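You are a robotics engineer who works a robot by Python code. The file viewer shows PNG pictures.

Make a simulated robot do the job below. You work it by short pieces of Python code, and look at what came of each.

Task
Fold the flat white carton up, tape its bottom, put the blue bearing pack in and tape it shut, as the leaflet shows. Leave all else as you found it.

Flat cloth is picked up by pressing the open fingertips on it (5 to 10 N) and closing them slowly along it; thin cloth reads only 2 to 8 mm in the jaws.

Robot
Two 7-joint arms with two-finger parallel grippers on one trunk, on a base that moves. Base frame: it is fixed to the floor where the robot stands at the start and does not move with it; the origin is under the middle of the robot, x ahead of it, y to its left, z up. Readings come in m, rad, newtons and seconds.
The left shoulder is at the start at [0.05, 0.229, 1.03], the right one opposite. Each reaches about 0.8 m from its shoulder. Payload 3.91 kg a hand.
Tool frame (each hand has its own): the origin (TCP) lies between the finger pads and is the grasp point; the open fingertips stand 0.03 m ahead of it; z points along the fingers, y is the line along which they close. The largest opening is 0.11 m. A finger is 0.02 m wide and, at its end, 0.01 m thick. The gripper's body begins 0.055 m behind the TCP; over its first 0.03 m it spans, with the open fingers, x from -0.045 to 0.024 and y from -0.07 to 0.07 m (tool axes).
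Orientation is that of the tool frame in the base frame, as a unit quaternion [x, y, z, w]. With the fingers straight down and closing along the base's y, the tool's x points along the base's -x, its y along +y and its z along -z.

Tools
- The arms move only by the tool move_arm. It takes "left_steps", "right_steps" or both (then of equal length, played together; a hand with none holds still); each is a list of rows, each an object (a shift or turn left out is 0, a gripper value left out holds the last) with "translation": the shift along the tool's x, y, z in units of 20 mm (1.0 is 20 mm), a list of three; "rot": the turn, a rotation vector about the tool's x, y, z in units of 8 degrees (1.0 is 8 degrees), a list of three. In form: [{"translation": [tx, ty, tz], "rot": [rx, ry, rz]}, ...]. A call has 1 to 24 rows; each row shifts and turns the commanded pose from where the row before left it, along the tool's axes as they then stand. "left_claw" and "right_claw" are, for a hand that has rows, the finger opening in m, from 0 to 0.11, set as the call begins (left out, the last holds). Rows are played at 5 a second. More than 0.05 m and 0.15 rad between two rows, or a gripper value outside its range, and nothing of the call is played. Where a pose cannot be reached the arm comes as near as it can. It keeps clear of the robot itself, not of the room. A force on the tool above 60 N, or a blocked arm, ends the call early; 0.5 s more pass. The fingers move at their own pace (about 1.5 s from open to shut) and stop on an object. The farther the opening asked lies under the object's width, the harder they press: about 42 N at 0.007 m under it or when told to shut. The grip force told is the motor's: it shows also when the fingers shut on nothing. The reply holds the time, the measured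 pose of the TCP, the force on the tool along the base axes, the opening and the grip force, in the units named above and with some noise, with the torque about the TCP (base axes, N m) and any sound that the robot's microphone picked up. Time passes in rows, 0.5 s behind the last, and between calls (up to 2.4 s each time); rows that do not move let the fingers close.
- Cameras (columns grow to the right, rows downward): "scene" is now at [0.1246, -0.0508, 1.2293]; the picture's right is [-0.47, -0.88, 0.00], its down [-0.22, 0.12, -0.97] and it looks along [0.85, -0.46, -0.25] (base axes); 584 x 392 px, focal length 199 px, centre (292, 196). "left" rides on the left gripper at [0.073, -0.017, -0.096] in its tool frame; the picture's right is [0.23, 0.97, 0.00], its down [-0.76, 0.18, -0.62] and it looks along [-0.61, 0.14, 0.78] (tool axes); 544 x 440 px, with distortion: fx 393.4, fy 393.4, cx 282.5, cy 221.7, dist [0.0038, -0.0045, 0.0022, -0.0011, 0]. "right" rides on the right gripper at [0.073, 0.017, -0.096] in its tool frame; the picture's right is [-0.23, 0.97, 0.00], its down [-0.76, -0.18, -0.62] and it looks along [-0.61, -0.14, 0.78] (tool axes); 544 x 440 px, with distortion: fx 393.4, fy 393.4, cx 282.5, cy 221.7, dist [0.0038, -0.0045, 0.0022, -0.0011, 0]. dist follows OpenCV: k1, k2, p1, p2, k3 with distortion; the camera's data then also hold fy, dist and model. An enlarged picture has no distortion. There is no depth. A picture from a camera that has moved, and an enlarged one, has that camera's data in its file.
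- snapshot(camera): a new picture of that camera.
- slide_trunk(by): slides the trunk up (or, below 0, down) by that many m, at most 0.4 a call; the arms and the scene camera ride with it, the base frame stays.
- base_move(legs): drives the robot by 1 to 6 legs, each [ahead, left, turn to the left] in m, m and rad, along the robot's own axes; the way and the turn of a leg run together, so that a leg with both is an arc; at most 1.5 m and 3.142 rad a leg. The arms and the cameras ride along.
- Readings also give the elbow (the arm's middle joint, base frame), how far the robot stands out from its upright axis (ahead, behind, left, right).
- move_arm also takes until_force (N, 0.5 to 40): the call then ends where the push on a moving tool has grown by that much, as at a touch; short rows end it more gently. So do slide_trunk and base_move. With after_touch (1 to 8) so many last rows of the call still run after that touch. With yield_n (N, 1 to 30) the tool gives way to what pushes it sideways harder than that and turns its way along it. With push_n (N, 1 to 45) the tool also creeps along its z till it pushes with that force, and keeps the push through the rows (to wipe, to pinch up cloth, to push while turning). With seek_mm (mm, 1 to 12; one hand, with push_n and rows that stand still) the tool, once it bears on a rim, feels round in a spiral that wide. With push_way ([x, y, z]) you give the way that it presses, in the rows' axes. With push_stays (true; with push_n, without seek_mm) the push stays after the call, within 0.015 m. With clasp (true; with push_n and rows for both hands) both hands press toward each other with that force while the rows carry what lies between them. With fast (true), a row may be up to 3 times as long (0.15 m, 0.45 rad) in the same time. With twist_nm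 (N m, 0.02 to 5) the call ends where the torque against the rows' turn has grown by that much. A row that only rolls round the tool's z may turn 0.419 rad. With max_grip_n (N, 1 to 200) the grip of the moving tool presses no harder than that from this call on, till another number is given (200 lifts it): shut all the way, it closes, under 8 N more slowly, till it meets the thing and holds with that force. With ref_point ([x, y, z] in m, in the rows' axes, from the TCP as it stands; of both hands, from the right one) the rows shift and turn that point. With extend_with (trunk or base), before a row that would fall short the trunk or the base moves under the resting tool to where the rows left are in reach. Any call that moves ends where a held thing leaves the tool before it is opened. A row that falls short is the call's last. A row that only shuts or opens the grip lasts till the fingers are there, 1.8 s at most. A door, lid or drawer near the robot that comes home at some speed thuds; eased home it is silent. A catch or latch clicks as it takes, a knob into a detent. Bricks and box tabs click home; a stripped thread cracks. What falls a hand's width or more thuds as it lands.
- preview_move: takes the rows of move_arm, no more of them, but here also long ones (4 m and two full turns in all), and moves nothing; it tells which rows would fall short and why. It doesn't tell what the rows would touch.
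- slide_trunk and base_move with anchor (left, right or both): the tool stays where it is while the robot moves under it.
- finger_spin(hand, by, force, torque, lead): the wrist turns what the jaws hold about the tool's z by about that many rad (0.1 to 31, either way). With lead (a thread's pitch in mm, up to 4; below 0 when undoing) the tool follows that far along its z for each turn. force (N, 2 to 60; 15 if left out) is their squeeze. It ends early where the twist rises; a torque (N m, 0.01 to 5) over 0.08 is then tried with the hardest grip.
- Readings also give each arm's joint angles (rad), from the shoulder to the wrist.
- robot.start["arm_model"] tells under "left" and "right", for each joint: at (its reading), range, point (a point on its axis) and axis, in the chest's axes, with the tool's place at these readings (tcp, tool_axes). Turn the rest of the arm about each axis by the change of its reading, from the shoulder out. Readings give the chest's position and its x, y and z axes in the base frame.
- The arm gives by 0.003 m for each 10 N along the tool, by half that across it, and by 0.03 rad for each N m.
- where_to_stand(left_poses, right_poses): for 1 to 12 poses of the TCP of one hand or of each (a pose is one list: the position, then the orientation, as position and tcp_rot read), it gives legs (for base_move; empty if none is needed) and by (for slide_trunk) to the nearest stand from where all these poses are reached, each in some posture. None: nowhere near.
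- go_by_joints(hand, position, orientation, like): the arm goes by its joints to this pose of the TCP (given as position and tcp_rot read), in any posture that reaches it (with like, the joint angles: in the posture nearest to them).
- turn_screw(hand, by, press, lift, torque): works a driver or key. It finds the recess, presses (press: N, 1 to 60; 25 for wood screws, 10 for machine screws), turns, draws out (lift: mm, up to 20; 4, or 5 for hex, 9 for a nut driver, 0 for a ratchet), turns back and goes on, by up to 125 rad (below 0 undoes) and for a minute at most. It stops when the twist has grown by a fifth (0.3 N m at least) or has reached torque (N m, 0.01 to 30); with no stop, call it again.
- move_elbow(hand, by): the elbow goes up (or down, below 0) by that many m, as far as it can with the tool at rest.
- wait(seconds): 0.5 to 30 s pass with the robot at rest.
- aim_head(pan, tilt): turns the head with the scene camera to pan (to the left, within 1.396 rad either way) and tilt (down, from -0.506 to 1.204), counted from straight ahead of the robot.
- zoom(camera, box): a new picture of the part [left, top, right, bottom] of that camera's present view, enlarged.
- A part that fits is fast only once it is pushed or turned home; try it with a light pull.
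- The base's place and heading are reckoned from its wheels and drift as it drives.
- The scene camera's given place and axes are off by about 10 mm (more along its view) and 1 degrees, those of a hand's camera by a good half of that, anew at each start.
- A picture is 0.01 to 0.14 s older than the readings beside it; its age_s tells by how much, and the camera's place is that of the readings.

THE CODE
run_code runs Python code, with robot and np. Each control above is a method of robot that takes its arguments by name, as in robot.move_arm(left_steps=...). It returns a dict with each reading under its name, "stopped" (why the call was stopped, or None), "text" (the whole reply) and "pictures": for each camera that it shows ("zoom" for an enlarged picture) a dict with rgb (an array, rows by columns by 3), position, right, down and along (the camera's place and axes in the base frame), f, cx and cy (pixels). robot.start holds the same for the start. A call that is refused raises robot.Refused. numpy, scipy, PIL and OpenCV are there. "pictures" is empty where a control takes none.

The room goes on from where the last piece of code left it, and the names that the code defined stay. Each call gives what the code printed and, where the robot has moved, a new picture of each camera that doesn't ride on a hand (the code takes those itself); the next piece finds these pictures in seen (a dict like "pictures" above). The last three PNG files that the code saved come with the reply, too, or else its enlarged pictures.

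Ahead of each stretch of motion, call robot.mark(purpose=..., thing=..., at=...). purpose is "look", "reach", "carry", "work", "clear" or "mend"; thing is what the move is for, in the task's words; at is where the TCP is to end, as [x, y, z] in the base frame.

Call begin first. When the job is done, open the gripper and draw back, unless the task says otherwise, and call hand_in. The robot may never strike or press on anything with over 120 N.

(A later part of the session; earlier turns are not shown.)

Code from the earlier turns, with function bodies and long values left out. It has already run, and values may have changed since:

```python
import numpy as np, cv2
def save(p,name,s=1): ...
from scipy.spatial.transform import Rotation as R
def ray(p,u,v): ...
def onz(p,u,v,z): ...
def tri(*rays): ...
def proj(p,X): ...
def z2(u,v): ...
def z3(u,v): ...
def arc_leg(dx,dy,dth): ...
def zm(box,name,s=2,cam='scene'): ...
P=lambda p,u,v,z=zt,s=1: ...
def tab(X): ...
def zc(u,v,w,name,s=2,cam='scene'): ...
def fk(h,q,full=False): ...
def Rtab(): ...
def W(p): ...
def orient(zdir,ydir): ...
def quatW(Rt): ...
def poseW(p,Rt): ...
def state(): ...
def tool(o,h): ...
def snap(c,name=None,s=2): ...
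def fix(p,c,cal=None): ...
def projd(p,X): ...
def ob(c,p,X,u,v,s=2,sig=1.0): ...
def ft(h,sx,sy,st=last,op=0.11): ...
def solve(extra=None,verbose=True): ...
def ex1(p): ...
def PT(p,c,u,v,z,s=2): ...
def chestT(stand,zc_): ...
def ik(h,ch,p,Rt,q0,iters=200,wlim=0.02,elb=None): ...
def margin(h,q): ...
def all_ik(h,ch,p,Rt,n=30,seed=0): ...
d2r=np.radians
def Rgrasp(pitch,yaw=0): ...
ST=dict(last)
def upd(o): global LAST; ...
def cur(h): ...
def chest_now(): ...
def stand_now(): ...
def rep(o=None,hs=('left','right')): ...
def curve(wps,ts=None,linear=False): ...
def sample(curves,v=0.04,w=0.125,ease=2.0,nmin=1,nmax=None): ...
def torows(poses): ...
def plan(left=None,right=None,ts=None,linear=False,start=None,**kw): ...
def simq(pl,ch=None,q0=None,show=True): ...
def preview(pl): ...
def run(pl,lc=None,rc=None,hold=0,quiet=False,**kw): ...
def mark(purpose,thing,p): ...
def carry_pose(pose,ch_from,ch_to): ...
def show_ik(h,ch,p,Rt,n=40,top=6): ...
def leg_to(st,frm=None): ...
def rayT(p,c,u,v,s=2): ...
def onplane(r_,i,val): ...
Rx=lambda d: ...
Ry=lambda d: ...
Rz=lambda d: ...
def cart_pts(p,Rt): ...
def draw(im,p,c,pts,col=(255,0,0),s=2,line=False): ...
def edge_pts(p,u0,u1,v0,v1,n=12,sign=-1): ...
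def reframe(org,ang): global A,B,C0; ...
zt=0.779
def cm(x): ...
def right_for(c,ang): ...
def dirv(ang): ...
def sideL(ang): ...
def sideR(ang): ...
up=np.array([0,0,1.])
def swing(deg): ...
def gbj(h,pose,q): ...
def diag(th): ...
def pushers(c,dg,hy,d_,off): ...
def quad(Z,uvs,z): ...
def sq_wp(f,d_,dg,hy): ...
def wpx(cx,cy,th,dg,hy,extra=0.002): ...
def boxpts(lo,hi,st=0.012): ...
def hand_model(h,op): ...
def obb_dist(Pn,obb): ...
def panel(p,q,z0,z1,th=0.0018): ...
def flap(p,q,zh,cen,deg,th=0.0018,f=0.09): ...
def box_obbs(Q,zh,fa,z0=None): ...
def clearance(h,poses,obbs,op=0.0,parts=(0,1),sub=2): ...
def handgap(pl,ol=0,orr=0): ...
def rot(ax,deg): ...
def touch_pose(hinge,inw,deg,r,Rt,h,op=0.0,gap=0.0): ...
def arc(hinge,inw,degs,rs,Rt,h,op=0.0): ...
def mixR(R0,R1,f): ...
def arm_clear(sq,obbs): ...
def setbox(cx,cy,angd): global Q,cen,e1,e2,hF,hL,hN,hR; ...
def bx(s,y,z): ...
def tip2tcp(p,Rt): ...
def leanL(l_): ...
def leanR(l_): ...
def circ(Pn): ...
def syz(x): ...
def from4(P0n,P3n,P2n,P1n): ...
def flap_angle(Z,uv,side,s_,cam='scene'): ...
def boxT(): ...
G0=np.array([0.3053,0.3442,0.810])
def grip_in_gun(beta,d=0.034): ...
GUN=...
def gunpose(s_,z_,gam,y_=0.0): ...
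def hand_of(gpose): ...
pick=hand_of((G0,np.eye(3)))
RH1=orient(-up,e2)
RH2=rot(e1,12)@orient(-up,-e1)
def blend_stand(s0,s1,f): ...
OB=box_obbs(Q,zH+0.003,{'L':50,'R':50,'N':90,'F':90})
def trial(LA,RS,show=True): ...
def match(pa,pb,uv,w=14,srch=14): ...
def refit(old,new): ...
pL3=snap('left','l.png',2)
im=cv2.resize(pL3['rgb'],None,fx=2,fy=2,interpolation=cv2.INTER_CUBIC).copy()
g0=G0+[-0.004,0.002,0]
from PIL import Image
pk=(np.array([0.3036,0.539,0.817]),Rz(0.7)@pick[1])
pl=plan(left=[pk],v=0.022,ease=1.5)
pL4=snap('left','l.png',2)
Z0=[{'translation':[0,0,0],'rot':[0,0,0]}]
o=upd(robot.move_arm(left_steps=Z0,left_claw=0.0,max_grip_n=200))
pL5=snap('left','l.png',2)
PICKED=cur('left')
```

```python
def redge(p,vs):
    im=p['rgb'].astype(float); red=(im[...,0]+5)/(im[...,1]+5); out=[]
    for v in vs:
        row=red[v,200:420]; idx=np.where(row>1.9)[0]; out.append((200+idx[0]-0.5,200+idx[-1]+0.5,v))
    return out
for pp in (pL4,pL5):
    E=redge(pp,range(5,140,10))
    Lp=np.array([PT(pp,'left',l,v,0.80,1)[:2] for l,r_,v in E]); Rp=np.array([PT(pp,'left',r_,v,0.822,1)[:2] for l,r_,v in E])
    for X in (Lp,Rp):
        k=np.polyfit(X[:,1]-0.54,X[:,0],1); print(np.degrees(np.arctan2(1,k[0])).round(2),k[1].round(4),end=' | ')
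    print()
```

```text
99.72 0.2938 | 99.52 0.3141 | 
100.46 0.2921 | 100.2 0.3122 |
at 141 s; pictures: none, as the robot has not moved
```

```python
G1=(np.array([0.3036,0.348,0.81]),Rz(1.0))
gp=G1[1].T@(PICKED[0]-G1[0]); gR=G1[1].T@PICKED[1]; print(gp,gR)
def gun_of(hp): Rg=hp[1]@gR.T; return hp[0]-Rg@gp,Rg
GUN['plate']=np.array([[x,y,-0.029] for y in np.linspace(0.0,0.185,12) for x in np.linspace(-0.012,0.01+0.03*min(1,y/0.05),4)])
def gun_clear(poses,obbs,keys_=('roller','roll','blade','handle','plate'),thr=0.03):
    best={}
    for i,hp in enumerate(poses):
        g,Rg=gun_of(hp)
        for kk in keys_:
            Pn=g+GUN[kk]@Rg.T
            for k,ob_ in obbs.items():
                d=obb_dist(Pn,ob_).min()
                if (kk,k) not in best or d<best[(kk,k)][0]: best[(kk,k)]=(round(float(d),3),i)
    return {k:v for k,v in best.items() if v[0]<thr}
print(OB.keys())
tst=(0.18,-0.27,d2r(-22))
GL=(np.array([0.25,0.19,1.10]),Rz(-8)@Ry(-15)@G1[1])
LB=hand_of(GL)
pl=plan(left=[(PICKED[0]+[-0.004,0.004,0.05],PICKED[1]),(np.array([0.27,0.52,1.03]),mixR(PICKED[1],LB[1],0.3)),LB],ts=[0,2,6,10])
sq=simq(pl); print(arm_clear(sq,OB),clearance('left',pl['left'],OB,0.022),gun_clear(pl['left'],OB))
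q=sq['left'][-1][0]; qr=np.array(ST['right_joint angles']); s0=stand_now(); zc0=chest_now()[0][2]; RS=cur('right')
for f in np.linspace(0,1,4):
    ch=chestT(blend_stand(s0,tst,f),zc0)
    q,e,ps=ik('left',ch,*LB,q,iters=40,wlim=0.01)
    pr=carry_pose(RS,chestT(s0,zc0),ch)
    print(round(f,1),q.round(2),round(e,4),'elb',ps[3].round(2),'| R',pr[0].round(2),clearance('right',[pr,pr],OB,0.1))
S0=hand_of(gunpose(-0.160,-0.048,100))
gm1=(bx(-0.10,-0.05,0.13),mixR(GL[1],gunpose(0,0,100)[1],0.5)); gm2=(bx(-0.185,-0.005,0.03),mixR(GL[1],gunpose(0,0,100)[1],0.92))
pl2=plan(left=[hand_of(gm1),hand_of(gm2),S0],start={'left':LB},ts=[0,5,9,11.5])
sq2=simq(pl2,ch,{'left':q}); print(arm_clear(sq2,OB),clearance('left',pl2['left'],OB,0.022),gun_clear(pl2['left'],OB))
for r_,pp in list(zip(sq2['left'],pl2['left']))[::2]: print(r_[0].round(2),r_[2][3].round(2),pp[0].round(2),gun_of(pp)[0].round(2))
```

```text
[0.0024 0.1915 0.0075] [[-0.1456  0.9869 -0.0688]
 [ 0.8935  0.1611  0.4193]
 [ 0.4249 -0.0004 -0.9052]]
dict_keys(['wL', 'fL', 'wN', 'fN', 'wR', 'fR', 'wF', 'fF', 'leaf', 'leafprop', 'table'])
left 12 rows; max err 0.0 min margin 0.48 q end [ 1.57  1.71 -1.28  2.03 -1.74  1.47  1.29] elbow [-0.032  0.186  1.198]
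{} {'table': (0.007, 0.0)} {('roller', 'fL'): (0.025, 8), ('roller', 'table'): (0.004, 0), ('roll', 'table'): (0.003, 0), ('blade', 'fL'): (0.029, 9), ('blade', 'table'): (0.004, 0), ('handle', 'table'): (0.019, 0), ('plate', 'fL'): (0.028, 8), ('plate', 'table'): (0.002, 0)}
0.0 [ 1.54  1.7  -1.26  2.02 -1.73  1.46  1.28] 0.0 elb [-0.03  0.18  1.2 ] | R [ 0.73 -0.08  1.15] {}
0.3 [ 1.55  1.29 -1.27  1.85 -1.82  1.5   1.34] 0.0 elb [-0.04  0.2   1.2 ] | R [ 0.66 -0.02  1.15] {}
0.7 [ 1.6   0.89 -1.34  1.6  -1.86  1.47  1.33] 0.0 elb [-0.04  0.2   1.2 ] | R [0.58 0.03 1.15] {}
1.0 [ 1.64  0.5  -1.41  1.27 -1.85  1.41  1.26] 0.0 elb [-0.03  0.17  1.22] | R [0.49 0.08 1.15] {}
left 19 rows; max err 0.2566 min margin 0.01 q end [ 2.21 -0.39 -2.56  2.46 -2.85  2.    2.99] elbow [0.194 0.033 1.348]
{} {'fL': (0.027, 19.0)} {('roller', 'fL'): (0.015, 12), ('roller', 'wN'): (0.016, 19), ('plate', 'fL'): (0.016, 12), ('plate', 'wN'): (0.016, 19), ('plate', 'fN'): (0.026, 19)}
[ 1.66  0.5  -1.44  1.27 -1.82  1.39  1.26] [-0.03  0.17  1.22] [0.27 0.38 1.11] [0.25 0.19 1.1 ]
[ 1.73  0.53 -1.49  1.41 -1.83  1.33  1.34] [-0.04  0.17  1.24] [0.29 0.36 1.13] [0.26 0.17 1.11]
[ 1.82  0.55 -1.5   1.64 -1.92  1.26  1.48] [-0.05  0.16  1.26] [0.32 0.31 1.18] [0.27 0.13 1.12]
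[ 1.88  0.55 -1.5   1.85 -2.08  1.2   1.63] [-0.05  0.16  1.28] [0.35 0.25 1.22] [0.29 0.09 1.12]
[ 1.9   0.53 -1.49  2.05 -2.31  1.19  1.79] [-0.05  0.16  1.28] [0.37 0.19 1.24] [0.31 0.06 1.11]
[ 1.85  0.49 -1.5   2.23 -2.61  1.24  1.91] [-0.03  0.16  1.27] [0.38 0.13 1.24] [0.32 0.04 1.09]
[ 1.99  0.35 -1.72  2.4  -2.85  1.37  2.19] [0.01 0.15 1.31] [0.38 0.06 1.23] [ 0.34 -0.    1.06]
[ 2.66 -0.2  -2.15  2.47 -2.85  1.57  2.99] [ 0.11 -0.03  1.45] [ 0.39 -0.01  1.21] [ 0.35 -0.03  1.03]
[ 2.64 -0.39 -2.25  2.47 -2.85  1.89  2.99] [ 0.16 -0.05  1.43] [ 0.39 -0.04  1.19] [ 0.38 -0.03  1.  ]
[ 2.27 -0.39 -2.56  2.48 -2.85  2.    2.99] [0.19 0.02 1.36] [ 0.38 -0.04  1.12] [ 0.38 -0.    0.93]
at 141 s; pictures: none, as the robot has not moved
```

```python
KG=[(-0.145,-0.048,100),(-0.14,0.01,100),(-0.02,0.012,95),(0.06,0.012,65),(0.135,0.01,42),(0.144,-0.055,38),(0.150,-0.065,72)]
ch=chestT(tst,zc0)
for k in KG:
    print(k); show_ik('left',ch,*hand_of(gunpose(*k)),n=40,top=8)
```

```text
(-0.145, -0.048, 100)
   [ 0.15  0.31 -1.03  2.31 -0.83 -0.21 -2.09] elbow [-0.064 -0.057  0.897] m 0.2
   [ 1.44  0.29 -2.14  2.31 -1.09 -1.37 -1.1 ] elbow [0.032 0.165 1.141] m 0.2
   [-0.22  0.   -0.74  2.31 -2.06  0.34 -1.09] elbow [-0.021 -0.192  0.886] m 0.2
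   [-0.05  0.16 -0.86  2.31 -2.62  0.16 -0.42] elbow [-0.047 -0.128  0.884] m 0.2
   [ 1.57  0.19 -2.25  2.32  2.11  1.51  2.12] elbow [0.06  0.164 1.179] m 0.2
   [-0.52 -0.39 -0.56  2.31  1.21 -0.81  1.67] elbow [ 0.058 -0.302  0.938] m 0.01
   [ 0.01  0.21 -0.92  2.31 -0.01 -0.14 -2.99] elbow [-0.054 -0.104  0.886] m 0.01
   [-0.02  0.19 -0.89  2.31  0.27 -0.14  2.99] elbow [-0.051 -0.115  0.885] m 0.01
(-0.14, 0.01, 100)
   [ 0.36  0.28 -1.06  2.41 -0.5  -0.44 -2.3 ] elbow [-0.034 -0.005  0.912] m 0.1
   [ 0.77  0.43 -1.38  2.41 -0.87 -0.72 -1.69] elbow [-0.039  0.094  0.987] m 0.1
   [ 1.78  0.21 -2.17  2.41 -0.84 -1.52 -0.97] elbow [0.056 0.16  1.245] m 0.1
   [-0.21 -0.21 -0.7   2.41 -2.37  0.59 -0.83] elbow [ 0.039 -0.21   0.895] m 0.1
   [-0.01  0.01 -0.81  2.42 -2.73  0.42 -0.32] elbow [ 0.002 -0.131  0.882] m 0.1
   [ 1.78  0.21 -2.17  2.42  2.3   1.52  2.16] elbow [0.055 0.161 1.244] m 0.1
   [-0.36 -0.39 -0.65  2.41  0.89 -0.77  2.05] elbow [ 0.074 -0.265  0.923] m 0.01
   [ 0.13  0.13 -0.89  2.41  0.05 -0.38 -2.99] elbow [-0.016 -0.08   0.887] m 0.01
(-0.02, 0.012, 95)
   [ 0.5   0.5  -0.78  2.24 -0.26 -0.19 -2.05] elbow [-0.087  0.048  0.954] m 0.27
   [ 0.64  0.61 -0.94  2.24 -0.79 -0.28 -1.43] elbow [-0.104  0.078  0.988] m 0.27
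   [ 1.7   0.67 -2.08  2.24 -1.09 -1.04 -0.6 ] elbow [-0.084  0.164  1.215] m 0.27
   [ 0.16 -0.02 -0.36  2.24 -2.04  0.58 -0.62] elbow [ 0.023 -0.08   0.889] m 0.27
   [ 0.32  0.3  -0.57  2.24 -2.36  0.28 -0.1 ] elbow [-0.048 -0.006  0.913] m 0.27
   [ 1.46  0.74 -1.82  2.24  2.02  0.85  2.42] elbow [-0.105  0.157  1.16 ] m 0.27
   [ 1.98  0.49 -2.39  2.24  2.12  1.3   2.7 ] elbow [-0.038  0.156  1.289] m 0.18
   [ 0.07 -0.31 -0.22  2.24  1.12 -0.86  2.31] elbow [ 0.092 -0.136  0.9  ] m 0.1
(0.06, 0.012, 65)
   [ 0.66  0.61 -0.68  1.86 -0.34 -0.05 -1.26] elbow [-0.104  0.084  0.995] m 0.66
   [ 0.63  0.58 -0.64  1.86  0.31 -0.05 -1.93] elbow [-0.1    0.08   0.988] m 0.66
   [ 0.79  0.72 -0.88  1.86 -1.23 -0.18 -0.25] elbow [-0.124  0.103  1.03 ] m 0.66
   [ 1.2   0.85 -1.42  1.86 -1.29 -0.49  0.05] elbow [-0.14   0.135  1.116] m 0.66
   [ 0.41  0.02 -0.08  1.86 -1.89  0.62 -0.22] elbow [ 0.035 -0.003  0.917] m 0.42
   [ 0.61  0.56 -0.61  1.86 -2.45  0.06  0.8 ] elbow [-0.095  0.076  0.983] m 0.42
   [ 0.72  0.67 -0.77  1.86  2.07  0.11  2.67] elbow [-0.115  0.094  1.012] m 0.34
   [ 0.56  0.49 -0.52  1.86  1.16 -0.13 -2.87] elbow [-0.081  0.065  0.967] m 0.13
(0.135, 0.01, 42)
   [ 1.07  0.72 -1.17  1.37  1.08  0.25 -1.97] elbow [-0.109  0.137  1.083] m 1.03
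   [ 0.86  0.61 -0.78  1.37 -0.13  0.14 -0.99] elbow [-0.089  0.117  1.032] m 1.01
   [ 1.17  0.75 -1.33  1.37 -1.87 -0.32  1.06] elbow [-0.112  0.143  1.103] m 0.99
   [ 0.74  0.47 -0.51  1.37 -1.08  0.25 -0.24] elbow [-0.06   0.099  0.997] m 0.87
   [ 0.66 -0.05  0.21  1.37 -1.86  0.8  -0.14] elbow [0.075 0.048 0.96 ] m 0.35
   [ 0.78  0.53 -0.61  1.37  2.31 -0.2   2.72] elbow [-0.072  0.106  1.01 ] m 0.28
   [ 0.94  0.66 -0.93  1.37 -2.64 -0.16  1.6 ] elbow [-0.099  0.125  1.051] m 0.22
   [ 1.86  0.53 -2.53  1.37  1.98  0.93 -2.02] elbow [-0.05   0.164  1.254] m 0.04
(0.144, -0.055, 38)
   [ 1.05  0.65 -1.3   1.17  0.97  0.43 -1.79] elbow [-0.089  0.137  1.069] m 1.05
   [ 1.21  0.67 -1.6   1.17 -1.86 -0.55  1.23] elbow [-0.087  0.15   1.102] m 0.97
   [ 0.78  0.51 -0.72  1.16 -0.13  0.31 -1.06] elbow [-0.066  0.104  1.005] m 0.91
   [ 0.65  0.31 -0.31  1.16 -1.    0.44 -0.51] elbow [-0.022  0.077  0.968] m 0.71
   [ 0.68  0.37 -0.42  1.17  2.33 -0.38  2.53] elbow [-0.036  0.084  0.976] m 0.47
   [ 0.65 -0.07  0.29  1.16 -1.71  0.82 -0.37] elbow [0.077 0.044 0.957] m 0.33
   [ 0.91  0.6  -1.01  1.17 -2.6  -0.34  1.61] elbow [-0.082  0.122  1.037] m 0.26
   [ 1.58 -0.33  2.34  1.16 -0.04 -1.49  1.96] elbow [0.179 0.106 1.183] m 0.07
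(0.15, -0.065, 72)
   [ 0.72  0.61 -0.79  1.46  0.27  0.37 -1.95] elbow [-0.097  0.095  1.004] m 1.01
   [ 1.18  0.76 -1.54  1.46 -1.9  -0.65  0.59] elbow [-0.116  0.141  1.103] m 0.96
   [ 0.59  0.45 -0.49  1.46 -0.48  0.39 -1.39] elbow [-0.065  0.068  0.965] m 0.85
   [ 0.5   0.21 -0.17  1.46 -1.12  0.58 -1.  ] elbow [-0.008  0.035  0.935] m 0.61
   [ 1.52  0.7  -2.07  1.46 -1.56 -0.92  0.53] elbow [-0.094  0.161  1.171] m 0.5
   [ 0.85  0.69 -1.02  1.46 -2.44 -0.43  0.88] elbow [-0.11   0.112  1.035] m 0.42
   [ 0.58  0.43 -0.47  1.46  2.6  -0.4   1.79] elbow [-0.062  0.066  0.963] m 0.26
   [ 1.73  0.56 -2.44  1.46  1.81  1.14 -2.58] elbow [-0.057  0.169  1.22 ] m 0.13
at 141 s; pictures: none, as the robot has not moved
```

```python
KG2=[(-0.17,0.085,80),(-0.175,0.0,100),(-0.145,-0.048,100),(-0.14,0.01,100),(-0.02,0.012,90),(0.06,0.012,65),(0.135,0.01,42),(0.144,-0.06,38),(0.150,-0.068,72)]
hold1=tip2tcp(bx(0.08,0,0.005),RH1); hold1u=(hold1[0]+0.09*up,RH1); hold2=tip2tcp(bx(0.0,0.068,0.005),RH2)
res=[]
for a in (0.10,0.14,0.18):
  for b in (-0.25,-0.28):
    for hdg in (-22,-12,-2):
      for zc_ in (1.19,1.25):
        ch=chestT((a,b,d2r(hdg)),zc_); q=np.array([1.5,0.4,-1.8,2.2,-1.1,-1.2,-0.9]); ms=[];es=[];q4=[]
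        for k in KG2:
            q,e,ps=ik('left',ch,*hand_of(gunpose(*k)),q,iters=60,wlim=0.02); ms.append(margin('left',q).min()); es.append(e); q4.append(q[3])
        qr=np.array(ST['right_joint angles']); mr=[];q4r=[]
        for pp in (hold1u,hold1,hold2):
            qr,e,ps=ik('right',ch,*pp,qr,iters=60,wlim=0.02); mr.append(margin('right',qr).min()); es.append(e); q4r.append(qr[3])
        res.append((min(min(ms),min(mr)),a,b,hdg,zc_,max(es),min(q4),max(q4),min(q4r)))
for r_ in sorted(res,reverse=True)[:14]: print(np.round(r_,3))
```

```text
[  0.353   0.1    -0.28  -22.      1.25    0.      0.656   2.16    0.987]
[  0.346   0.1    -0.25  -12.      1.25    0.      0.47    2.082   1.435]
[  0.32    0.1    -0.25  -22.      1.25    0.      0.907   2.193   1.198]
[  0.313   0.1    -0.28  -22.      1.19    0.      0.898   2.195   0.946]
[  0.311   0.1    -0.28  -12.      1.19    0.      0.412   2.072   1.231]
[  0.302   0.14   -0.28  -12.      1.19    0.      0.651   2.211   1.218]
[ 0.294  0.14  -0.25  -2.     1.19   0.     0.462  2.151  1.599]
[  0.293   0.1    -0.25  -12.      1.19    0.      0.777   2.115   1.403]
[  0.291   0.14   -0.25  -12.      1.25    0.      0.686   2.222   1.423]
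[  0.285   0.1    -0.25  -22.      1.19    0.      1.096   2.229   1.163]
[  0.255   0.14   -0.25  -12.      1.19    0.      0.919   2.258   1.392]
[ 0.231  0.18  -0.25  -2.     1.19   0.     0.659  2.283  1.572]
[ 0.221  0.18  -0.28  -2.     1.19   0.008  0.256  2.221  1.422]
[  0.217   0.14   -0.28  -22.      1.25    0.      0.806   2.296   0.974]
at 141 s; pictures: none, as the robot has not moved
```

```python
tst=(0.125,-0.26,d2r(-17))
def fkT(h,q,ch):
    t,Rq=fk(h,q); return ch[0]+ch[1]@t,ch[1]@Rq
def simq2(poses,h,ch,q0,wlim=0.0):
    q=np.array(q0); rec=[]
    for p,Rt in poses:
        q,e,ps=ik(h,ch,p,Rt,q,iters=40,wlim=wlim); rec.append((q.copy(),e,ps))
    return rec
def showrec(rec,poses,st=2):
    for r_,pp in list(zip(rec,poses))[::st]+[(rec[-1],poses[-1])]: print('  ',r_[0].round(2),round(r_[1],4),'elb',r_[2][3].round(2),'tcp',pp[0].round(2),'roller',gun_of(pp)[0].round(2))
qn=np.array(ST['left_joint angles']); chn=chest_now()
P1=hand_of((np.array([0.30,0.30,1.09]),gunpose(0,0,30)[1]))
for mid_R in (0.25,0.45):
  pl=plan(left=[(PICKED[0]+[-0.002,0.004,0.05],PICKED[1]),(np.array([0.30,0.53,1.02]),mixR(PICKED[1],P1[1],mid_R)),P1],ts=[0,2,7,13])
  for wl_ in (0,0.01):
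    rec=simq2(pl['left'],'left',chn,qn,wl_); print('wl',wl_,arm_clear({'left':rec},OB),gun_clear(pl['left'][2:],OB)); showrec(rec,pl['left'],3)
```

```text
wl 0 {} {}
   [ 1.41  1.02 -2.1   1.02 -1.78  0.78  1.31] 0.0 elb [0.15 0.27 1.15] tcp [0.3  0.54 0.82] roller [0.3  0.35 0.81]
   [ 1.61  1.18 -2.08  1.22 -1.83  0.88  1.29] 0.0 elb [0.11 0.26 1.19] tcp [0.3  0.54 0.9 ] roller [0.3  0.35 0.88]
   [ 1.85  1.46 -1.97  1.51 -1.87  0.91  1.24] 0.0 elb [0.03 0.23 1.2 ] tcp [0.3  0.53 1.01] roller [0.3  0.34 0.98]
   [ 1.91  1.67 -1.91  1.66 -1.79  0.67  1.18] 0.0 elb [-0.02  0.2   1.18] tcp [0.3  0.52 1.07] roller [0.3  0.34 1.01]
   [ 1.98  1.85 -1.91  1.77 -1.52  0.39  0.95] 0.0 elb [-0.06  0.16  1.16] tcp [0.28 0.5  1.12] roller [0.3  0.32 1.04]
   [ 2.33  2.05 -2.09  1.84 -1.01  0.31  0.41] 0.0 elb [-0.06  0.12  1.1 ] tcp [0.27 0.47 1.17] roller [0.3  0.31 1.08]
   [ 2.48  2.14 -2.15  1.86 -0.93  0.35  0.3 ] 0.0 elb [-0.05  0.12  1.06] tcp [0.26 0.46 1.19] roller [0.3  0.3  1.09]
wl 0.01 {} {}
   [ 1.35  1.04 -1.98  1.02 -1.84  0.82  1.3 ] 0.0 elb [0.15 0.27 1.15] tcp [0.3  0.54 0.82] roller [0.3  0.35 0.81]
   [ 1.38  1.21 -1.74  1.22 -1.94  0.97  1.25] 0.0 elb [0.1  0.26 1.17] tcp [0.3  0.54 0.9 ] roller [0.3  0.35 0.88]
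   [ 1.45  1.47 -1.52  1.51 -1.91  0.95  1.22] 0.0 elb [0.03 0.23 1.19] tcp [0.3  0.53 1.01] roller [0.3  0.34 0.98]
   [ 1.39  1.66 -1.43  1.66 -1.76  0.62  1.19] 0.0 elb [-0.02  0.2   1.2 ] tcp [0.3  0.52 1.07] roller [0.3  0.34 1.01]
   [ 1.39  1.83 -1.48  1.77 -1.31  0.23  0.86] 0.0 elb [-0.06  0.16  1.2 ] tcp [0.28 0.5  1.12] roller [0.3  0.32 1.04]
   [ 2.09  2.   -1.97  1.84 -0.62  0.22  0.1 ] 0.0 elb [-0.07  0.12  1.13] tcp [0.27 0.47 1.17] roller [0.3  0.31 1.08]
   [ 2.25  2.07 -2.05  1.86 -0.47  0.25 -0.08] 0.0 elb [-0.07  0.11  1.1 ] tcp [0.26 0.46 1.19] roller [0.3  0.3  1.09]
wl 0 {} {}
   [ 1.41  1.02 -2.1   1.02 -1.78  0.78  1.31] 0.0 elb [0.15 0.27 1.15] tcp [0.3  0.54 0.82] roller [0.3  0.35 0.81]
   [ 1.58  1.16 -2.08  1.19 -1.83  0.85  1.29] 0.0 elb [0.11 0.27 1.18] tcp [0.3  0.54 0.88] roller [0.3  0.35 0.87]
   [ 1.71  1.43 -2.01  1.45 -1.88  0.68  1.29] 0.0 elb [0.04 0.24 1.19] tcp [0.3  0.54 0.96] roller [0.3  0.35 0.92]
   [ 1.79  1.63 -1.93  1.6  -1.77  0.48  1.18] 0.0 elb [-0.01  0.2   1.19] tcp [0.3  0.53 1.03] roller [0.3  0.35 0.97]
   [ 1.88  1.81 -1.92  1.72 -1.38  0.26  0.83] 0.0 elb [-0.05  0.16  1.17] tcp [0.29 0.51 1.1 ] roller [0.3  0.33 1.02]
   [ 2.31  2.04 -2.11  1.83 -0.91  0.29  0.31] 0.0 elb [-0.06  0.13  1.1 ] tcp [0.27 0.47 1.17] roller [0.3  0.31 1.07]
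   [ 2.44  2.12 -2.13  1.86 -0.85  0.32  0.24] 0.0 elb [-0.06  0.11  1.07] tcp [0.26 0.46 1.19] roller [0.3  0.3  1.09]
wl 0.01 {} {}
   [ 1.35  1.04 -1.98  1.02 -1.84  0.82  1.3 ] 0.0 elb [0.15 0.27 1.15] tcp [0.3  0.54 0.82] roller [0.3  0.35 0.81]
   [ 1.36  1.19 -1.74  1.19 -1.94  0.94  1.26] 0.0 elb [0.1  0.26 1.16] tcp [0.3  0.54 0.88] roller [0.3  0.35 0.87]
   [ 1.32  1.44 -1.55  1.45 -1.92  0.73  1.27] 0.0 elb [0.03 0.23 1.18] tcp [0.3  0.54 0.96] roller [0.3  0.35 0.92]
   [ 1.26  1.63 -1.44  1.6  -1.75  0.44  1.2 ] 0.0 elb [-0.01  0.2   1.19] tcp [0.3  0.53 1.03] roller [0.3  0.35 0.97]
   [ 1.38  1.79 -1.54  1.72 -1.1   0.15  0.64] 0.0 elb [-0.05  0.17  1.2 ] tcp [0.29 0.51 1.1 ] roller [0.3  0.33 1.02]
   [ 2.1   1.99 -2.    1.83 -0.52  0.22 -0.01] 0.0 elb [-0.07  0.13  1.13] tcp [0.27 0.47 1.17] roller [0.3  0.31 1.07]
   [ 2.21  2.06 -2.03  1.86 -0.39  0.25 -0.15] 0.0 elb [-0.07  0.11  1.11] tcp [0.26 0.46 1.19] roller [0.3  0.3  1.09]
at 141 s; pictures: none, as the robot has not moved
```

```python
cht=chestT(tst,zc0)
PRE=hand_of(gunpose(-0.185,0.075,85))
for qs in ([1.5,0.4,-1.8,2.2,-1.1,-1.2,-0.9],[1.0,0.5,-1.3,2.2,-0.9,-0.8,-1.4]):
    qP,e,ps=ik('left',cht,*PRE,qs,iters=60,wlim=0.0); print(qP.round(2),e,ps[3])
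qP,e,ps=ik('left',cht,*PRE,[1.3,0.45,-1.6,2.2,-1.0,-1.0,-1.1],iters=60,wlim=0.0); print(qP.round(2))
for f_ in (0.0,0.35,0.7):
    LB=hand_of((np.array([0.28,0.27,1.08]),mixR(G1[1],gunpose(0,0,30)[1],f_)))
    pl=plan(left=[(PICKED[0]+[-0.002,0.004,0.05],PICKED[1]),(np.array([0.295,0.53,1.0]),mixR(PICKED[1],LB[1],0.4)),LB],ts=[0,2,6,10])
    rec=simq2(pl['left'],'left',chn,qn,0.003); print('f',f_,arm_clear({'left':rec},OB),gun_clear(pl['left'][2:],OB)); q=rec[-1][0]; print(q.round(2))
    for f in np.linspace(0,1,8):
        q,e,ps=ik('left',chestT(blend_stand(s0,tst,f),zc0),*LB,q,iters=40,wlim=0.002)
    print(q.round(2),e)
    qs=[q+(qP-q)*t for t in np.linspace(0,1,21)]; poses=[fkT('left',x,cht) for x in qs]
    print(gun_clear(poses,OB,thr=0.05),clearance('left',poses,OB,0.022))
    for pp in poses[::4]: print('    ',pp[0].round(2),gun_of(pp)[0].round(2),gun_of(pp)[1][:,1].round(2))
```

```text
[ 1.51  0.09 -1.65  2.26 -0.56 -1.26 -1.11] 2.2902332237541715e-07 [0.0025 0.1538 1.1725]
[ 1.05  0.07 -1.37  2.26 -0.58 -0.99 -1.56] 4.209284653840747e-07 [-0.0011  0.1147  1.0412]
[ 1.32  0.1  -1.54  2.26 -0.58 -1.15 -1.29]
f 0.0 {} {('roller', 'fL'): (0.013, 6), ('blade', 'fL'): (0.025, 8), ('plate', 'fL'): (0.016, 7)}
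[ 1.86  1.43 -1.68  1.68 -1.93  1.61  1.25]
[ 1.69 -0.15 -1.66  0.34 -1.8   1.38  0.99] 0.03953285179681901
{('roller', 'wL'): (0.033, 3), ('roller', 'fL'): (-0.001, 5), ('roller', 'wN'): (0.016, 13), ('roller', 'fN'): (-0.002, 10), ('roller', 'wR'): (-0.002, 10), ('roller', 'fR'): (-0.002, 11), ('roller', 'wF'): (0.044, 3), ('roller', 'fF'): (-0.002, 6), ('roll', 'fL'): (0.012, 1), ('roll', 'wN'): (0.045, 10), ('roll', 'fN'): (0.018, 8), ('roll', 'wR'): (0.014, 7), ('roll', 'fR'): (-0.001, 5), ('roll', 'wF'): (0.025, 4), ('roll', 'fF'): (0.012, 6), ('blade', 'fL'): (-0.0, 3), ('blade', 'wN'): (0.023, 11), ('blade', 'fN'): (0.004, 9), ('blade', 'wR'): (0.001, 10), ('blade', 'fR'): (0.002, 10), ('blade', 'fF'): (0.002, 5), ('plate', 'wL'): (0.036, 3), ('plate', 'fL'): (-0.001, 1), ('plate', 'wN'): (0.025, 12), ('plate', 'fN'): (0.003, 9), ('plate', 'wR'): (-0.002, 9), ('plate', 'fR'): (-0.0, 9), ('plate', 'wF'): (0.021, 4), ('plate', 'fF'): (-0.002, 5)} {}
     [0.26 0.43 1.08] [0.26 0.24 1.07] [-0.01  1.    0.01]
     [0.42 0.34 1.05] [0.29 0.22 1.  ] [0.7  0.67 0.23]
     [0.51 0.2  1.09] [0.38 0.16 0.96] [0.73 0.18 0.66]
     [0.51 0.07 1.17] [0.46 0.07 0.99] [ 0.34 -0.    0.94]
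     [0.45 0.01 1.23] [0.46 0.   1.04] [0.01 0.03 1.  ]
     [ 0.37 -0.01  1.24] [ 0.38 -0.03  1.05] [-0.02  0.09  1.  ]
f 0.35 {} {('roller', 'fL'): (0.009, 7), ('plate', 'fL'): (0.018, 8)}
[ 1.79  1.72 -1.53  1.88 -1.85  1.12  1.28]
[ 1.68  0.18 -1.52  0.83 -1.82  0.97  1.23] 4.1306205687146955e-09
{('roller', 'fL'): (-0.002, 2), ('roller', 'wN'): (0.039, 11), ('roller', 'fN'): (0.016, 8), ('roller', 'wR'): (0.029, 9), ('roller', 'fR'): (-0.002, 7), ('roller', 'fF'): (0.027, 5), ('roll', 'fR'): (0.031, 3), ('blade', 'fL'): (0.031, 4), ('blade', 'fN'): (0.047, 7), ('blade', 'fR'): (0.001, 5), ('plate', 'fL'): (-0.0, 2), ('plate', 'wN'): (0.049, 10), ('plate', 'fN'): (0.022, 8), ('plate', 'wR'): (0.031, 9), ('plate', 'fR'): (-0.001, 8), ('plate', 'fF'): (0.027, 5)} {}
     [0.28 0.46 1.13] [0.28 0.27 1.08] [0.02 0.98 0.2 ]
     [0.42 0.33 1.13] [0.32 0.2  1.03] [0.55 0.68 0.5 ]
     [0.48 0.18 1.17] [0.39 0.13 1.01] [0.5  0.29 0.82]
     [0.47 0.07 1.22] [0.44 0.05 1.03] [0.16 0.13 0.98]
     [0.42 0.02 1.25] [ 0.44 -0.    1.06] [-0.06  0.11  0.99]
     [ 0.37 -0.01  1.24] [ 0.38 -0.03  1.05] [-0.02  0.09  1.  ]
f 0.7 {} {('roller', 'fL'): (0.01, 9), ('plate', 'fL'): (0.022, 10)}
[ 1.69  1.99 -1.56  1.98 -1.56  0.43  1.1 ]
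[ 1.61  0.5  -1.55  1.27 -2.05  0.4   1.63] 1.5455942302145635e-07
{('roller', 'fL'): (0.003, 7), ('roller', 'fN'): (0.048, 6), ('roller', 'fR'): (-0.002, 7), ('blade', 'fL'): (0.039, 7), ('blade', 'fR'): (0.027, 6), ('plate', 'fL'): (0.014, 2), ('plate', 'fR'): (-0.001, 6)} {}
     [0.27 0.44 1.16] [0.28 0.27 1.08] [-0.04  0.92  0.39]
     [0.37 0.3  1.18] [0.32 0.17 1.05] [0.31 0.68 0.66]
     [0.41 0.17 1.21] [0.38 0.09 1.04] [0.23 0.41 0.88]
     [0.41 0.08 1.25] [0.42 0.03 1.06] [-0.02  0.27  0.96]
     [0.39 0.03 1.26] [ 0.43 -0.01  1.07] [-0.15  0.19  0.97]
     [ 0.37 -0.01  1.24] [ 0.38 -0.03  1.05] [-0.02  0.09  1.  ]
at 141 s; pictures: none, as the robot has not moved
```

```python
PRE=hand_of(gunpose(-0.18,0.095,82))
qP,e,ps=ik('left',cht,*PRE,[1.3,0.3,-1.5,2.2,-0.8,-1.0,-1.2],iters=60,wlim=0.0); print(qP.round(2),e,ps[3])
LB=hand_of((np.array([0.27,0.235,1.125]),mixR(G1[1],gunpose(0,0,30)[1],0.65)))
pl=plan(left=[(PICKED[0]+[-0.002,0.005,0.05],PICKED[1]),(np.array([0.295,0.54,1.05]),mixR(PICKED[1],LB[1],0.3)),LB],ts=[0,2,7,12],v=0.04)
rec=simq2(pl['left'],'left',chn,qn,0.003); print(arm_clear({'left':rec},OB),gun_clear(pl['left'][2:],OB,thr=0.05)); showrec(rec,pl['left'],3); q=rec[-1][0]
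qr=np.array(ST['right_joint angles'])
for f in np.linspace(0,1,5):
    ch=chestT(blend_stand(s0,tst,f),zc0)
    q,e,ps=ik('left',ch,*LB,q,iters=40,wlim=0.002); qr,er,psr=ik('right',ch,*RS,qr,iters=40,wlim=0.002)
    print(q.round(2),round(e,4),ps[3].round(2),qr.round(2),round(er,4),psr[3].round(2))
qs=[q+(qP-q)*t for t in np.linspace(0,1,21)]; poses=[fkT('left',x,cht) for x in qs]
print(gun_clear(poses,OB,thr=0.07),clearance('left',poses,OB,0.022))
for pp in poses[::4]: print('    ',pp[0].round(2),gun_of(pp)[0].round(2),gun_of(pp)[1][:,1].round(2))
print(preview(pl)['text'])
```

```text
[ 1.32  0.12 -1.46  2.26 -0.5  -1.12 -1.29] 5.521058622163257e-07 [-0.0075  0.1479  1.1188]
{} {('roller', 'fL'): (0.037, 8), ('roller', 'table'): (0.043, 0), ('roll', 'table'): (0.042, 0), ('blade', 'table'): (0.043, 0), ('plate', 'fL'): (0.041, 9), ('plate', 'table'): (0.041, 0)}
   [ 1.39  1.03 -2.06  1.02 -1.8   0.79  1.31] 0.0 elb [0.15 0.27 1.15] tcp [0.3  0.54 0.82] roller [0.3  0.35 0.81]
   [ 1.52  1.18 -1.93  1.19 -1.87  0.94  1.26] 0.0 elb [0.11 0.26 1.18] tcp [0.3  0.54 0.9 ] roller [0.3  0.35 0.88]
   [ 1.68  1.38 -1.76  1.4  -1.88  1.06  1.18] 0.0 elb [0.05 0.24 1.2 ] tcp [0.3  0.54 1.01] roller [0.29 0.35 0.99]
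   [ 1.76  1.59 -1.61  1.62 -1.8   0.99  1.15] 0.0 elb [-0.01  0.21  1.19] tcp [0.29 0.52 1.1 ] roller [0.29 0.33 1.06]
   [ 1.83  1.91 -1.5   1.97 -1.69  0.82  1.2 ] 0.0 elb [-0.07  0.14  1.17] tcp [0.27 0.44 1.18] roller [0.27 0.26 1.11]
   [ 1.85  2.02 -1.47  2.08 -1.64  0.75  1.21] 0.0 elb [-0.09  0.11  1.16] tcp [0.26 0.41 1.2 ] roller [0.27 0.23 1.12]
[ 1.85  2.01 -1.47  2.07 -1.63  0.75  1.21] 0.0 [-0.09  0.11  1.16] [ 1.69  0.79 -1.25  1.86 -1.36  1.7   0.64] 0.0 [ 0.79 -0.4   1.23]
[ 1.79  1.65 -1.51  2.01 -1.85  0.69  1.48] 0.0 [-0.12  0.14  1.19] [ 1.69  1.01 -1.25  1.85 -1.36  1.73  0.56] 0.0 [ 0.77 -0.4   1.22]
[ 1.76  1.28 -1.54  1.87 -2.    0.66  1.65] 0.0 [-0.14  0.16  1.21] [ 1.69  1.23 -1.24  1.83 -1.36  1.76  0.45] 0.0 [ 0.73 -0.39  1.21]
[ 1.74  0.91 -1.55  1.67 -2.05  0.63  1.72] 0.0 [-0.14  0.17  1.23] [ 1.69  1.45 -1.23  1.77 -1.38  1.8   0.33] 0.0 [ 0.7  -0.39  1.21]
[ 1.72  0.55 -1.55  1.41 -2.02  0.59  1.68] 0.0 [-0.14  0.16  1.23] [ 1.69  1.64 -1.21  1.68 -1.41  1.84  0.18] 0.0 [ 0.65 -0.37  1.2 ]
{('roller', 'fL'): (0.02, 6), ('roller', 'fR'): (0.025, 9), ('blade', 'fL'): (0.057, 6), ('blade', 'fR'): (0.059, 8), ('plate', 'fL'): (0.025, 5), ('plate', 'fR'): (0.027, 8)} {}
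     [0.26 0.41 1.2 ] [0.27 0.24 1.13] [-0.03  0.93  0.37]
     [0.37 0.27 1.2 ] [0.29 0.14 1.08] [0.4  0.68 0.62]
     [0.4  0.14 1.24] [0.35 0.07 1.07] [0.33 0.39 0.86]
     [0.4  0.06 1.27] [0.4  0.01 1.09] [0.03 0.27 0.96]
     [0.38 0.02 1.28] [ 0.42 -0.02  1.1 ] [-0.15  0.22  0.96]
     [0.37 0.   1.26] [ 0.38 -0.02  1.07] [-0.03  0.14  0.99]
preview: every row is in reach
every row is in reach
at 141 s; pictures: scene
```

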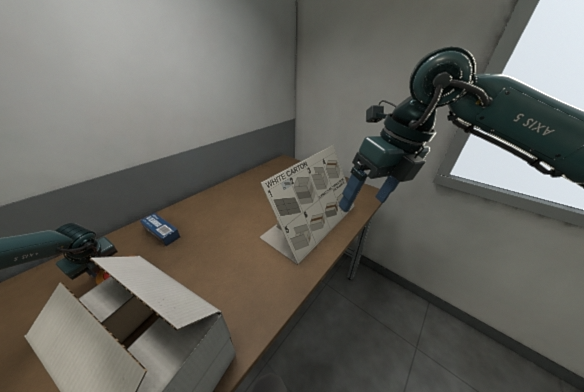

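```python
LB=hand_of((np.array([0.27,0.235,1.145]),mixR(G1[1],gunpose(0,0,30)[1],0.65)))
M1=(np.array([0.297,0.542,1.02]),mixR(PICKED[1],LB[1],0.2))
pl=plan(left=[(PICKED[0]+[-0.002,0.004,0.05],PICKED[1]),M1],ts=[0,2.5,7],v=0.035)
mark('carry','tape gun',LB[0])
o=run(pl,hold=0)
pL6=snap('left','l.png',2); p=snap('scene','s.png',2)
```

```text
t 143.5 stopped: None
left [0.2949 0.5441 1.019 ] z [ 0.111  0.491 -0.864] y [0.971 0.134 0.2  ] F [ 0.1  0.6 -4.4] M [ 0.31  0.11 -0.02] open 0.0219 42.3
   q [1.848, 1.36, -1.944, 1.389, -1.852, 1.079, 1.176] elbow [0.053 0.245 1.208]
   | left joints allow a turn about the tool's z of: [4.189, -1.745]
   | stops so far: 2, the hardest at 66 N
   left off target [-2.1  2.1 -1. ] mm [ 0.5 -0.  -0.1] deg
at 143 s; pictures: scene, l.png, s.png
```

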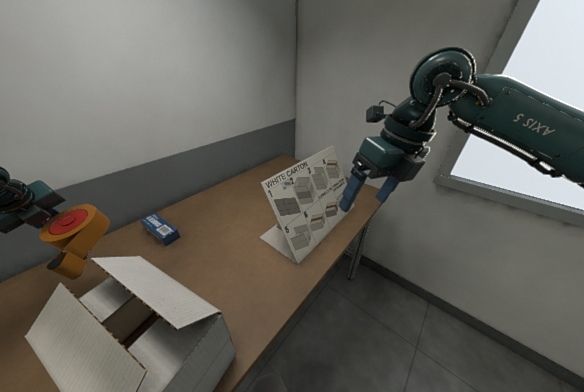

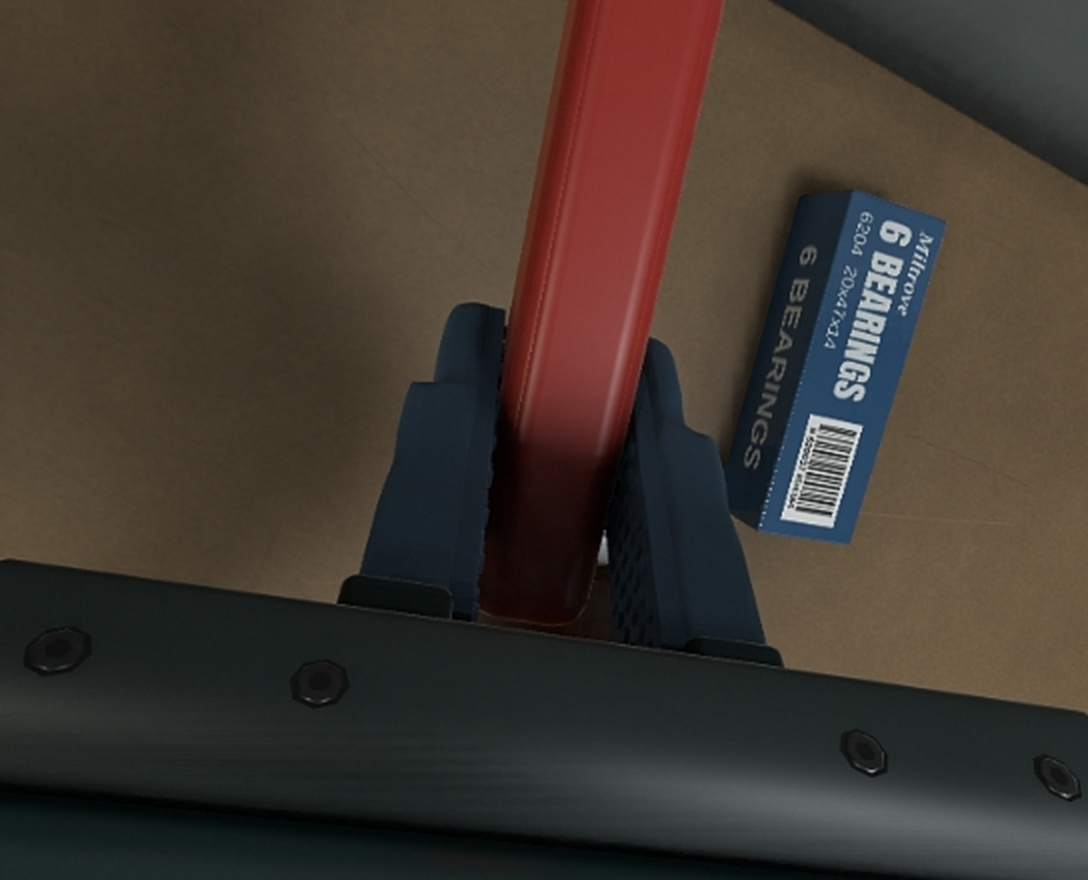

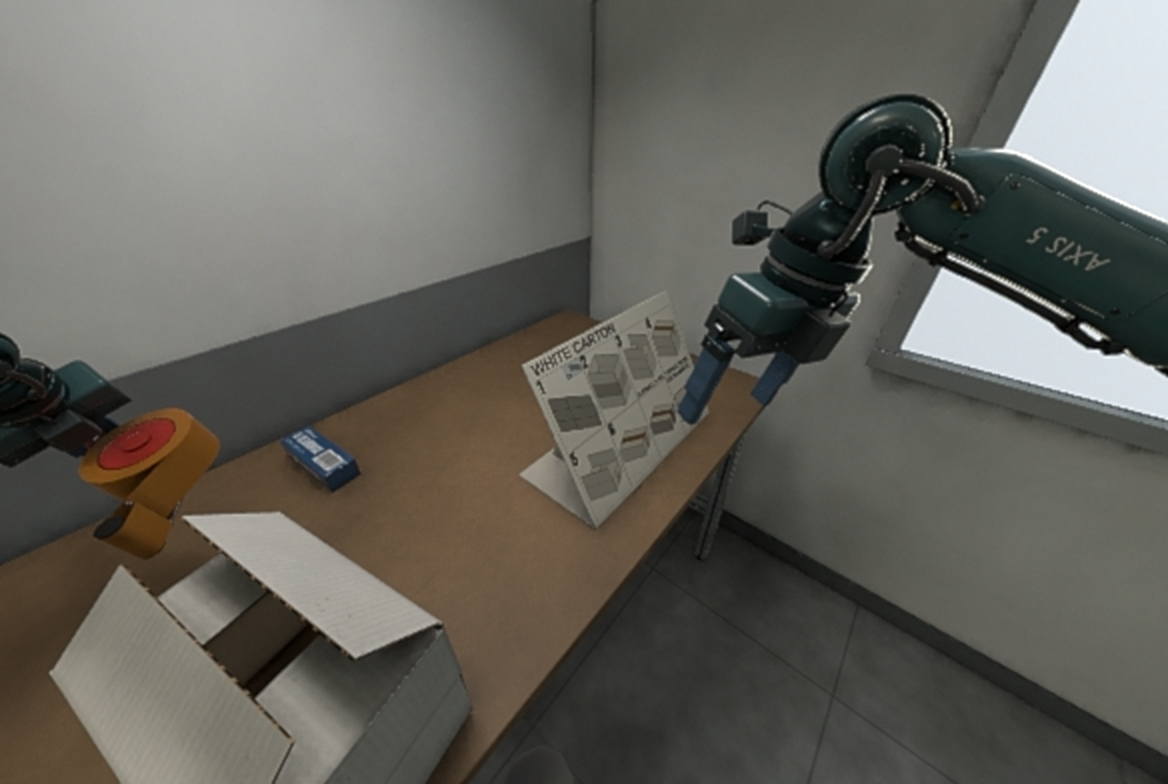

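```python
for z in (0.809,0.814,0.819): print(z,[PT(pL6,'left',u,v,z)[:2].round(4).tolist() for u,v in [(852,190),(946,220),(850,543),(760,530)]])
print([PT(pL6,'left',u,v,zt)[:2].round(4).tolist() for u,v in [(801,195),(731,514)]])
pl=plan(left=[(np.array([0.285,0.51,1.14]),mixR(M1[1],LB[1],0.45)),LB],ts=[0,1,2])
print(gun_clear(pl['left'],OB,thr=0.06))
mark('carry','tape gun',LB[0])
o=run(pl)
bef={h:cur(h) for h in('left','right')}
o=upd(robot.base_move(legs=[leg_to(tst)],anchor='both')); rep(o); print(stand_now(),chest_now()[0],o['stands out'])
for h in bef: print(h,(cur(h)[0]-bef[h][0]).round(4),np.degrees(R.from_matrix(cur(h)[1]@bef[h][1].T).as_rotvec()).round(2))
p=snap('scene','s.png',2)
```

```text
0.809 [[0.4705, 0.6733], [0.5282, 0.6804], [0.5471, 0.5106], [0.4906, 0.5044]]
0.814 [[0.4672, 0.6717], [0.524, 0.6786], [0.5426, 0.5114], [0.4869, 0.5053]]
0.819 [[0.4638, 0.67], [0.5197, 0.6769], [0.5381, 0.5122], [0.4832, 0.5061]]
[[0.4635, 0.6702], [0.4913, 0.5033]]
{('roller', 'fL'): (0.054, 4)}
t 145.7 stopped: None
left [0.2584 0.4126 1.224 ] z [ 0.696  0.613 -0.373] y [ 0.554 -0.129  0.822] F [-0.5 -0.6 -4.5] M [0.29 0.12 0.01] open 0.0219 42.3
   q [2.264, 1.976, -1.669, 2.042, -1.676, 0.991, 1.189] elbow [-0.059  0.135  1.124]
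   | left joints allow a turn about the tool's z of: [4.189, -1.745]
   | stops so far: 2, the hardest at 66 N
   left off target [-1.4  2.2  2.3] mm [-0.7 -0.2 -0.2] deg
t 151.1 stopped: None
left [0.2691 0.4118 1.224 ] z [ 0.7    0.607 -0.375] y [ 0.555 -0.132  0.821] F [-0.   0.2 -4.4] M [ 0.28  0.11 -0.01] open 0.0219 41.7
   q [1.943, 0.524, -1.826, 1.386, -1.833, 0.466, 1.73] elbow [-0.129  0.152  1.291]
right [ 0.7334 -0.086   1.1502] z [-0.059  0.22  -0.974] y [ 0.917 -0.373 -0.14 ] F [ 0.2 -0.4  0. ] M [-0.01  0.01  0.01] open 0.0903 0.0
   q [1.573, 1.658, -1.11, 1.684, -1.395, 1.826, 0.171] elbow [ 0.652 -0.382  1.203]
   | stops so far: 2, the hardest at 66 N
(np.float64(0.12838059253174433), np.float64(-0.2541190382152464), np.float64(-0.30774105426478365)) [ 0.1273 -0.2561  1.1924] [0.711, 0.295, 0.437, 0.6]
left [ 0.0107 -0.0008  0.    ] [-0.07  0.11 -0.47]
right [ 0.0054 -0.0062  0.0002] [ 0.03  0.18 -0.67]
at 151 s; pictures: scene, s.png
```

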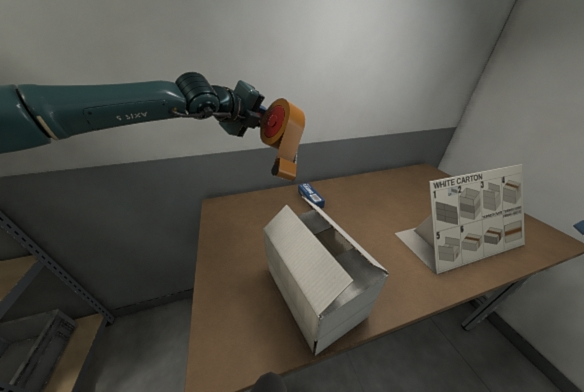

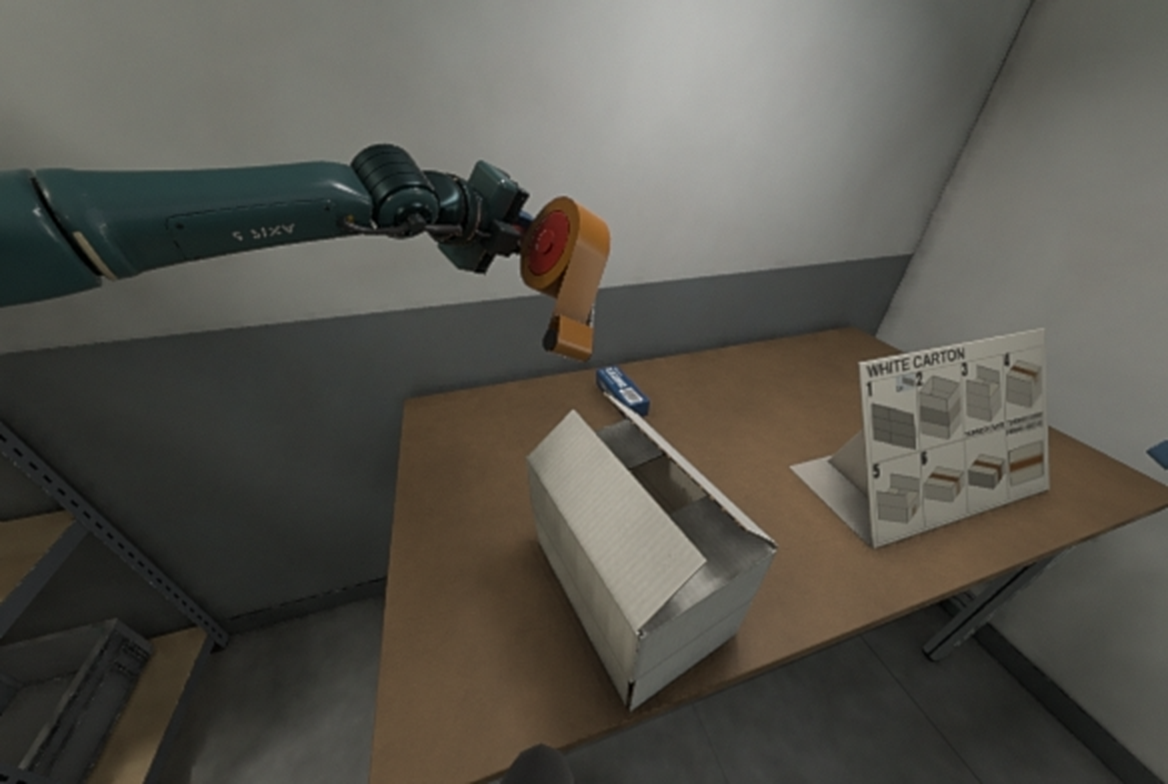

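```python
org,ang=refit([bef[h][0] for h in bef],[cur(h)[0] for h in bef]); reframe(org,ang); print(stand_now())
def overlay(p,cam,name,s=2,gun=True,box=True,fa=None):
    im=cv2.resize(p['rgb'],None,fx=s,fy=s,interpolation=cv2.INTER_CUBIC).copy()
    if box:
        for z in (0.0,-0.1): draw(im,p,cam,[bx(a,b,z) for a,b in[(-.13,-.09),(.13,-.09),(.13,.09),(-.13,.09),(-.13,-.09)]],(255,0,0),s=s,line=True)
    if gun:
        g,Rg=gun_of(cur('left'))
        for k,c in (('roller',(0,255,0)),('roll',(0,255,255)),('blade',(255,255,0))): draw(im,p,cam,g+GUN[k][[i for i in range(len(GUN[k])) if i%3!=1]]@Rg.T,c,s=s)
    Image.fromarray(im).save(name)
Z=zc(325,275,200,'z1.png',2); overlay(Z,'scene','z1.png',gun=False)
Z2=zc(280,140,130,'z2.png',2); overlay(Z2,'scene','z2.png',box=False)
```

```text
org [0.0062 0.002 ] ang -0.64 res mm [[0.1, -0.1], [-0.1, 0.1]]
(np.float64(0.125029797223548), np.float64(-0.2547638239186313), np.float64(-0.2965871716110615))
at 151 s; pictures: z1.png, z2.png
```

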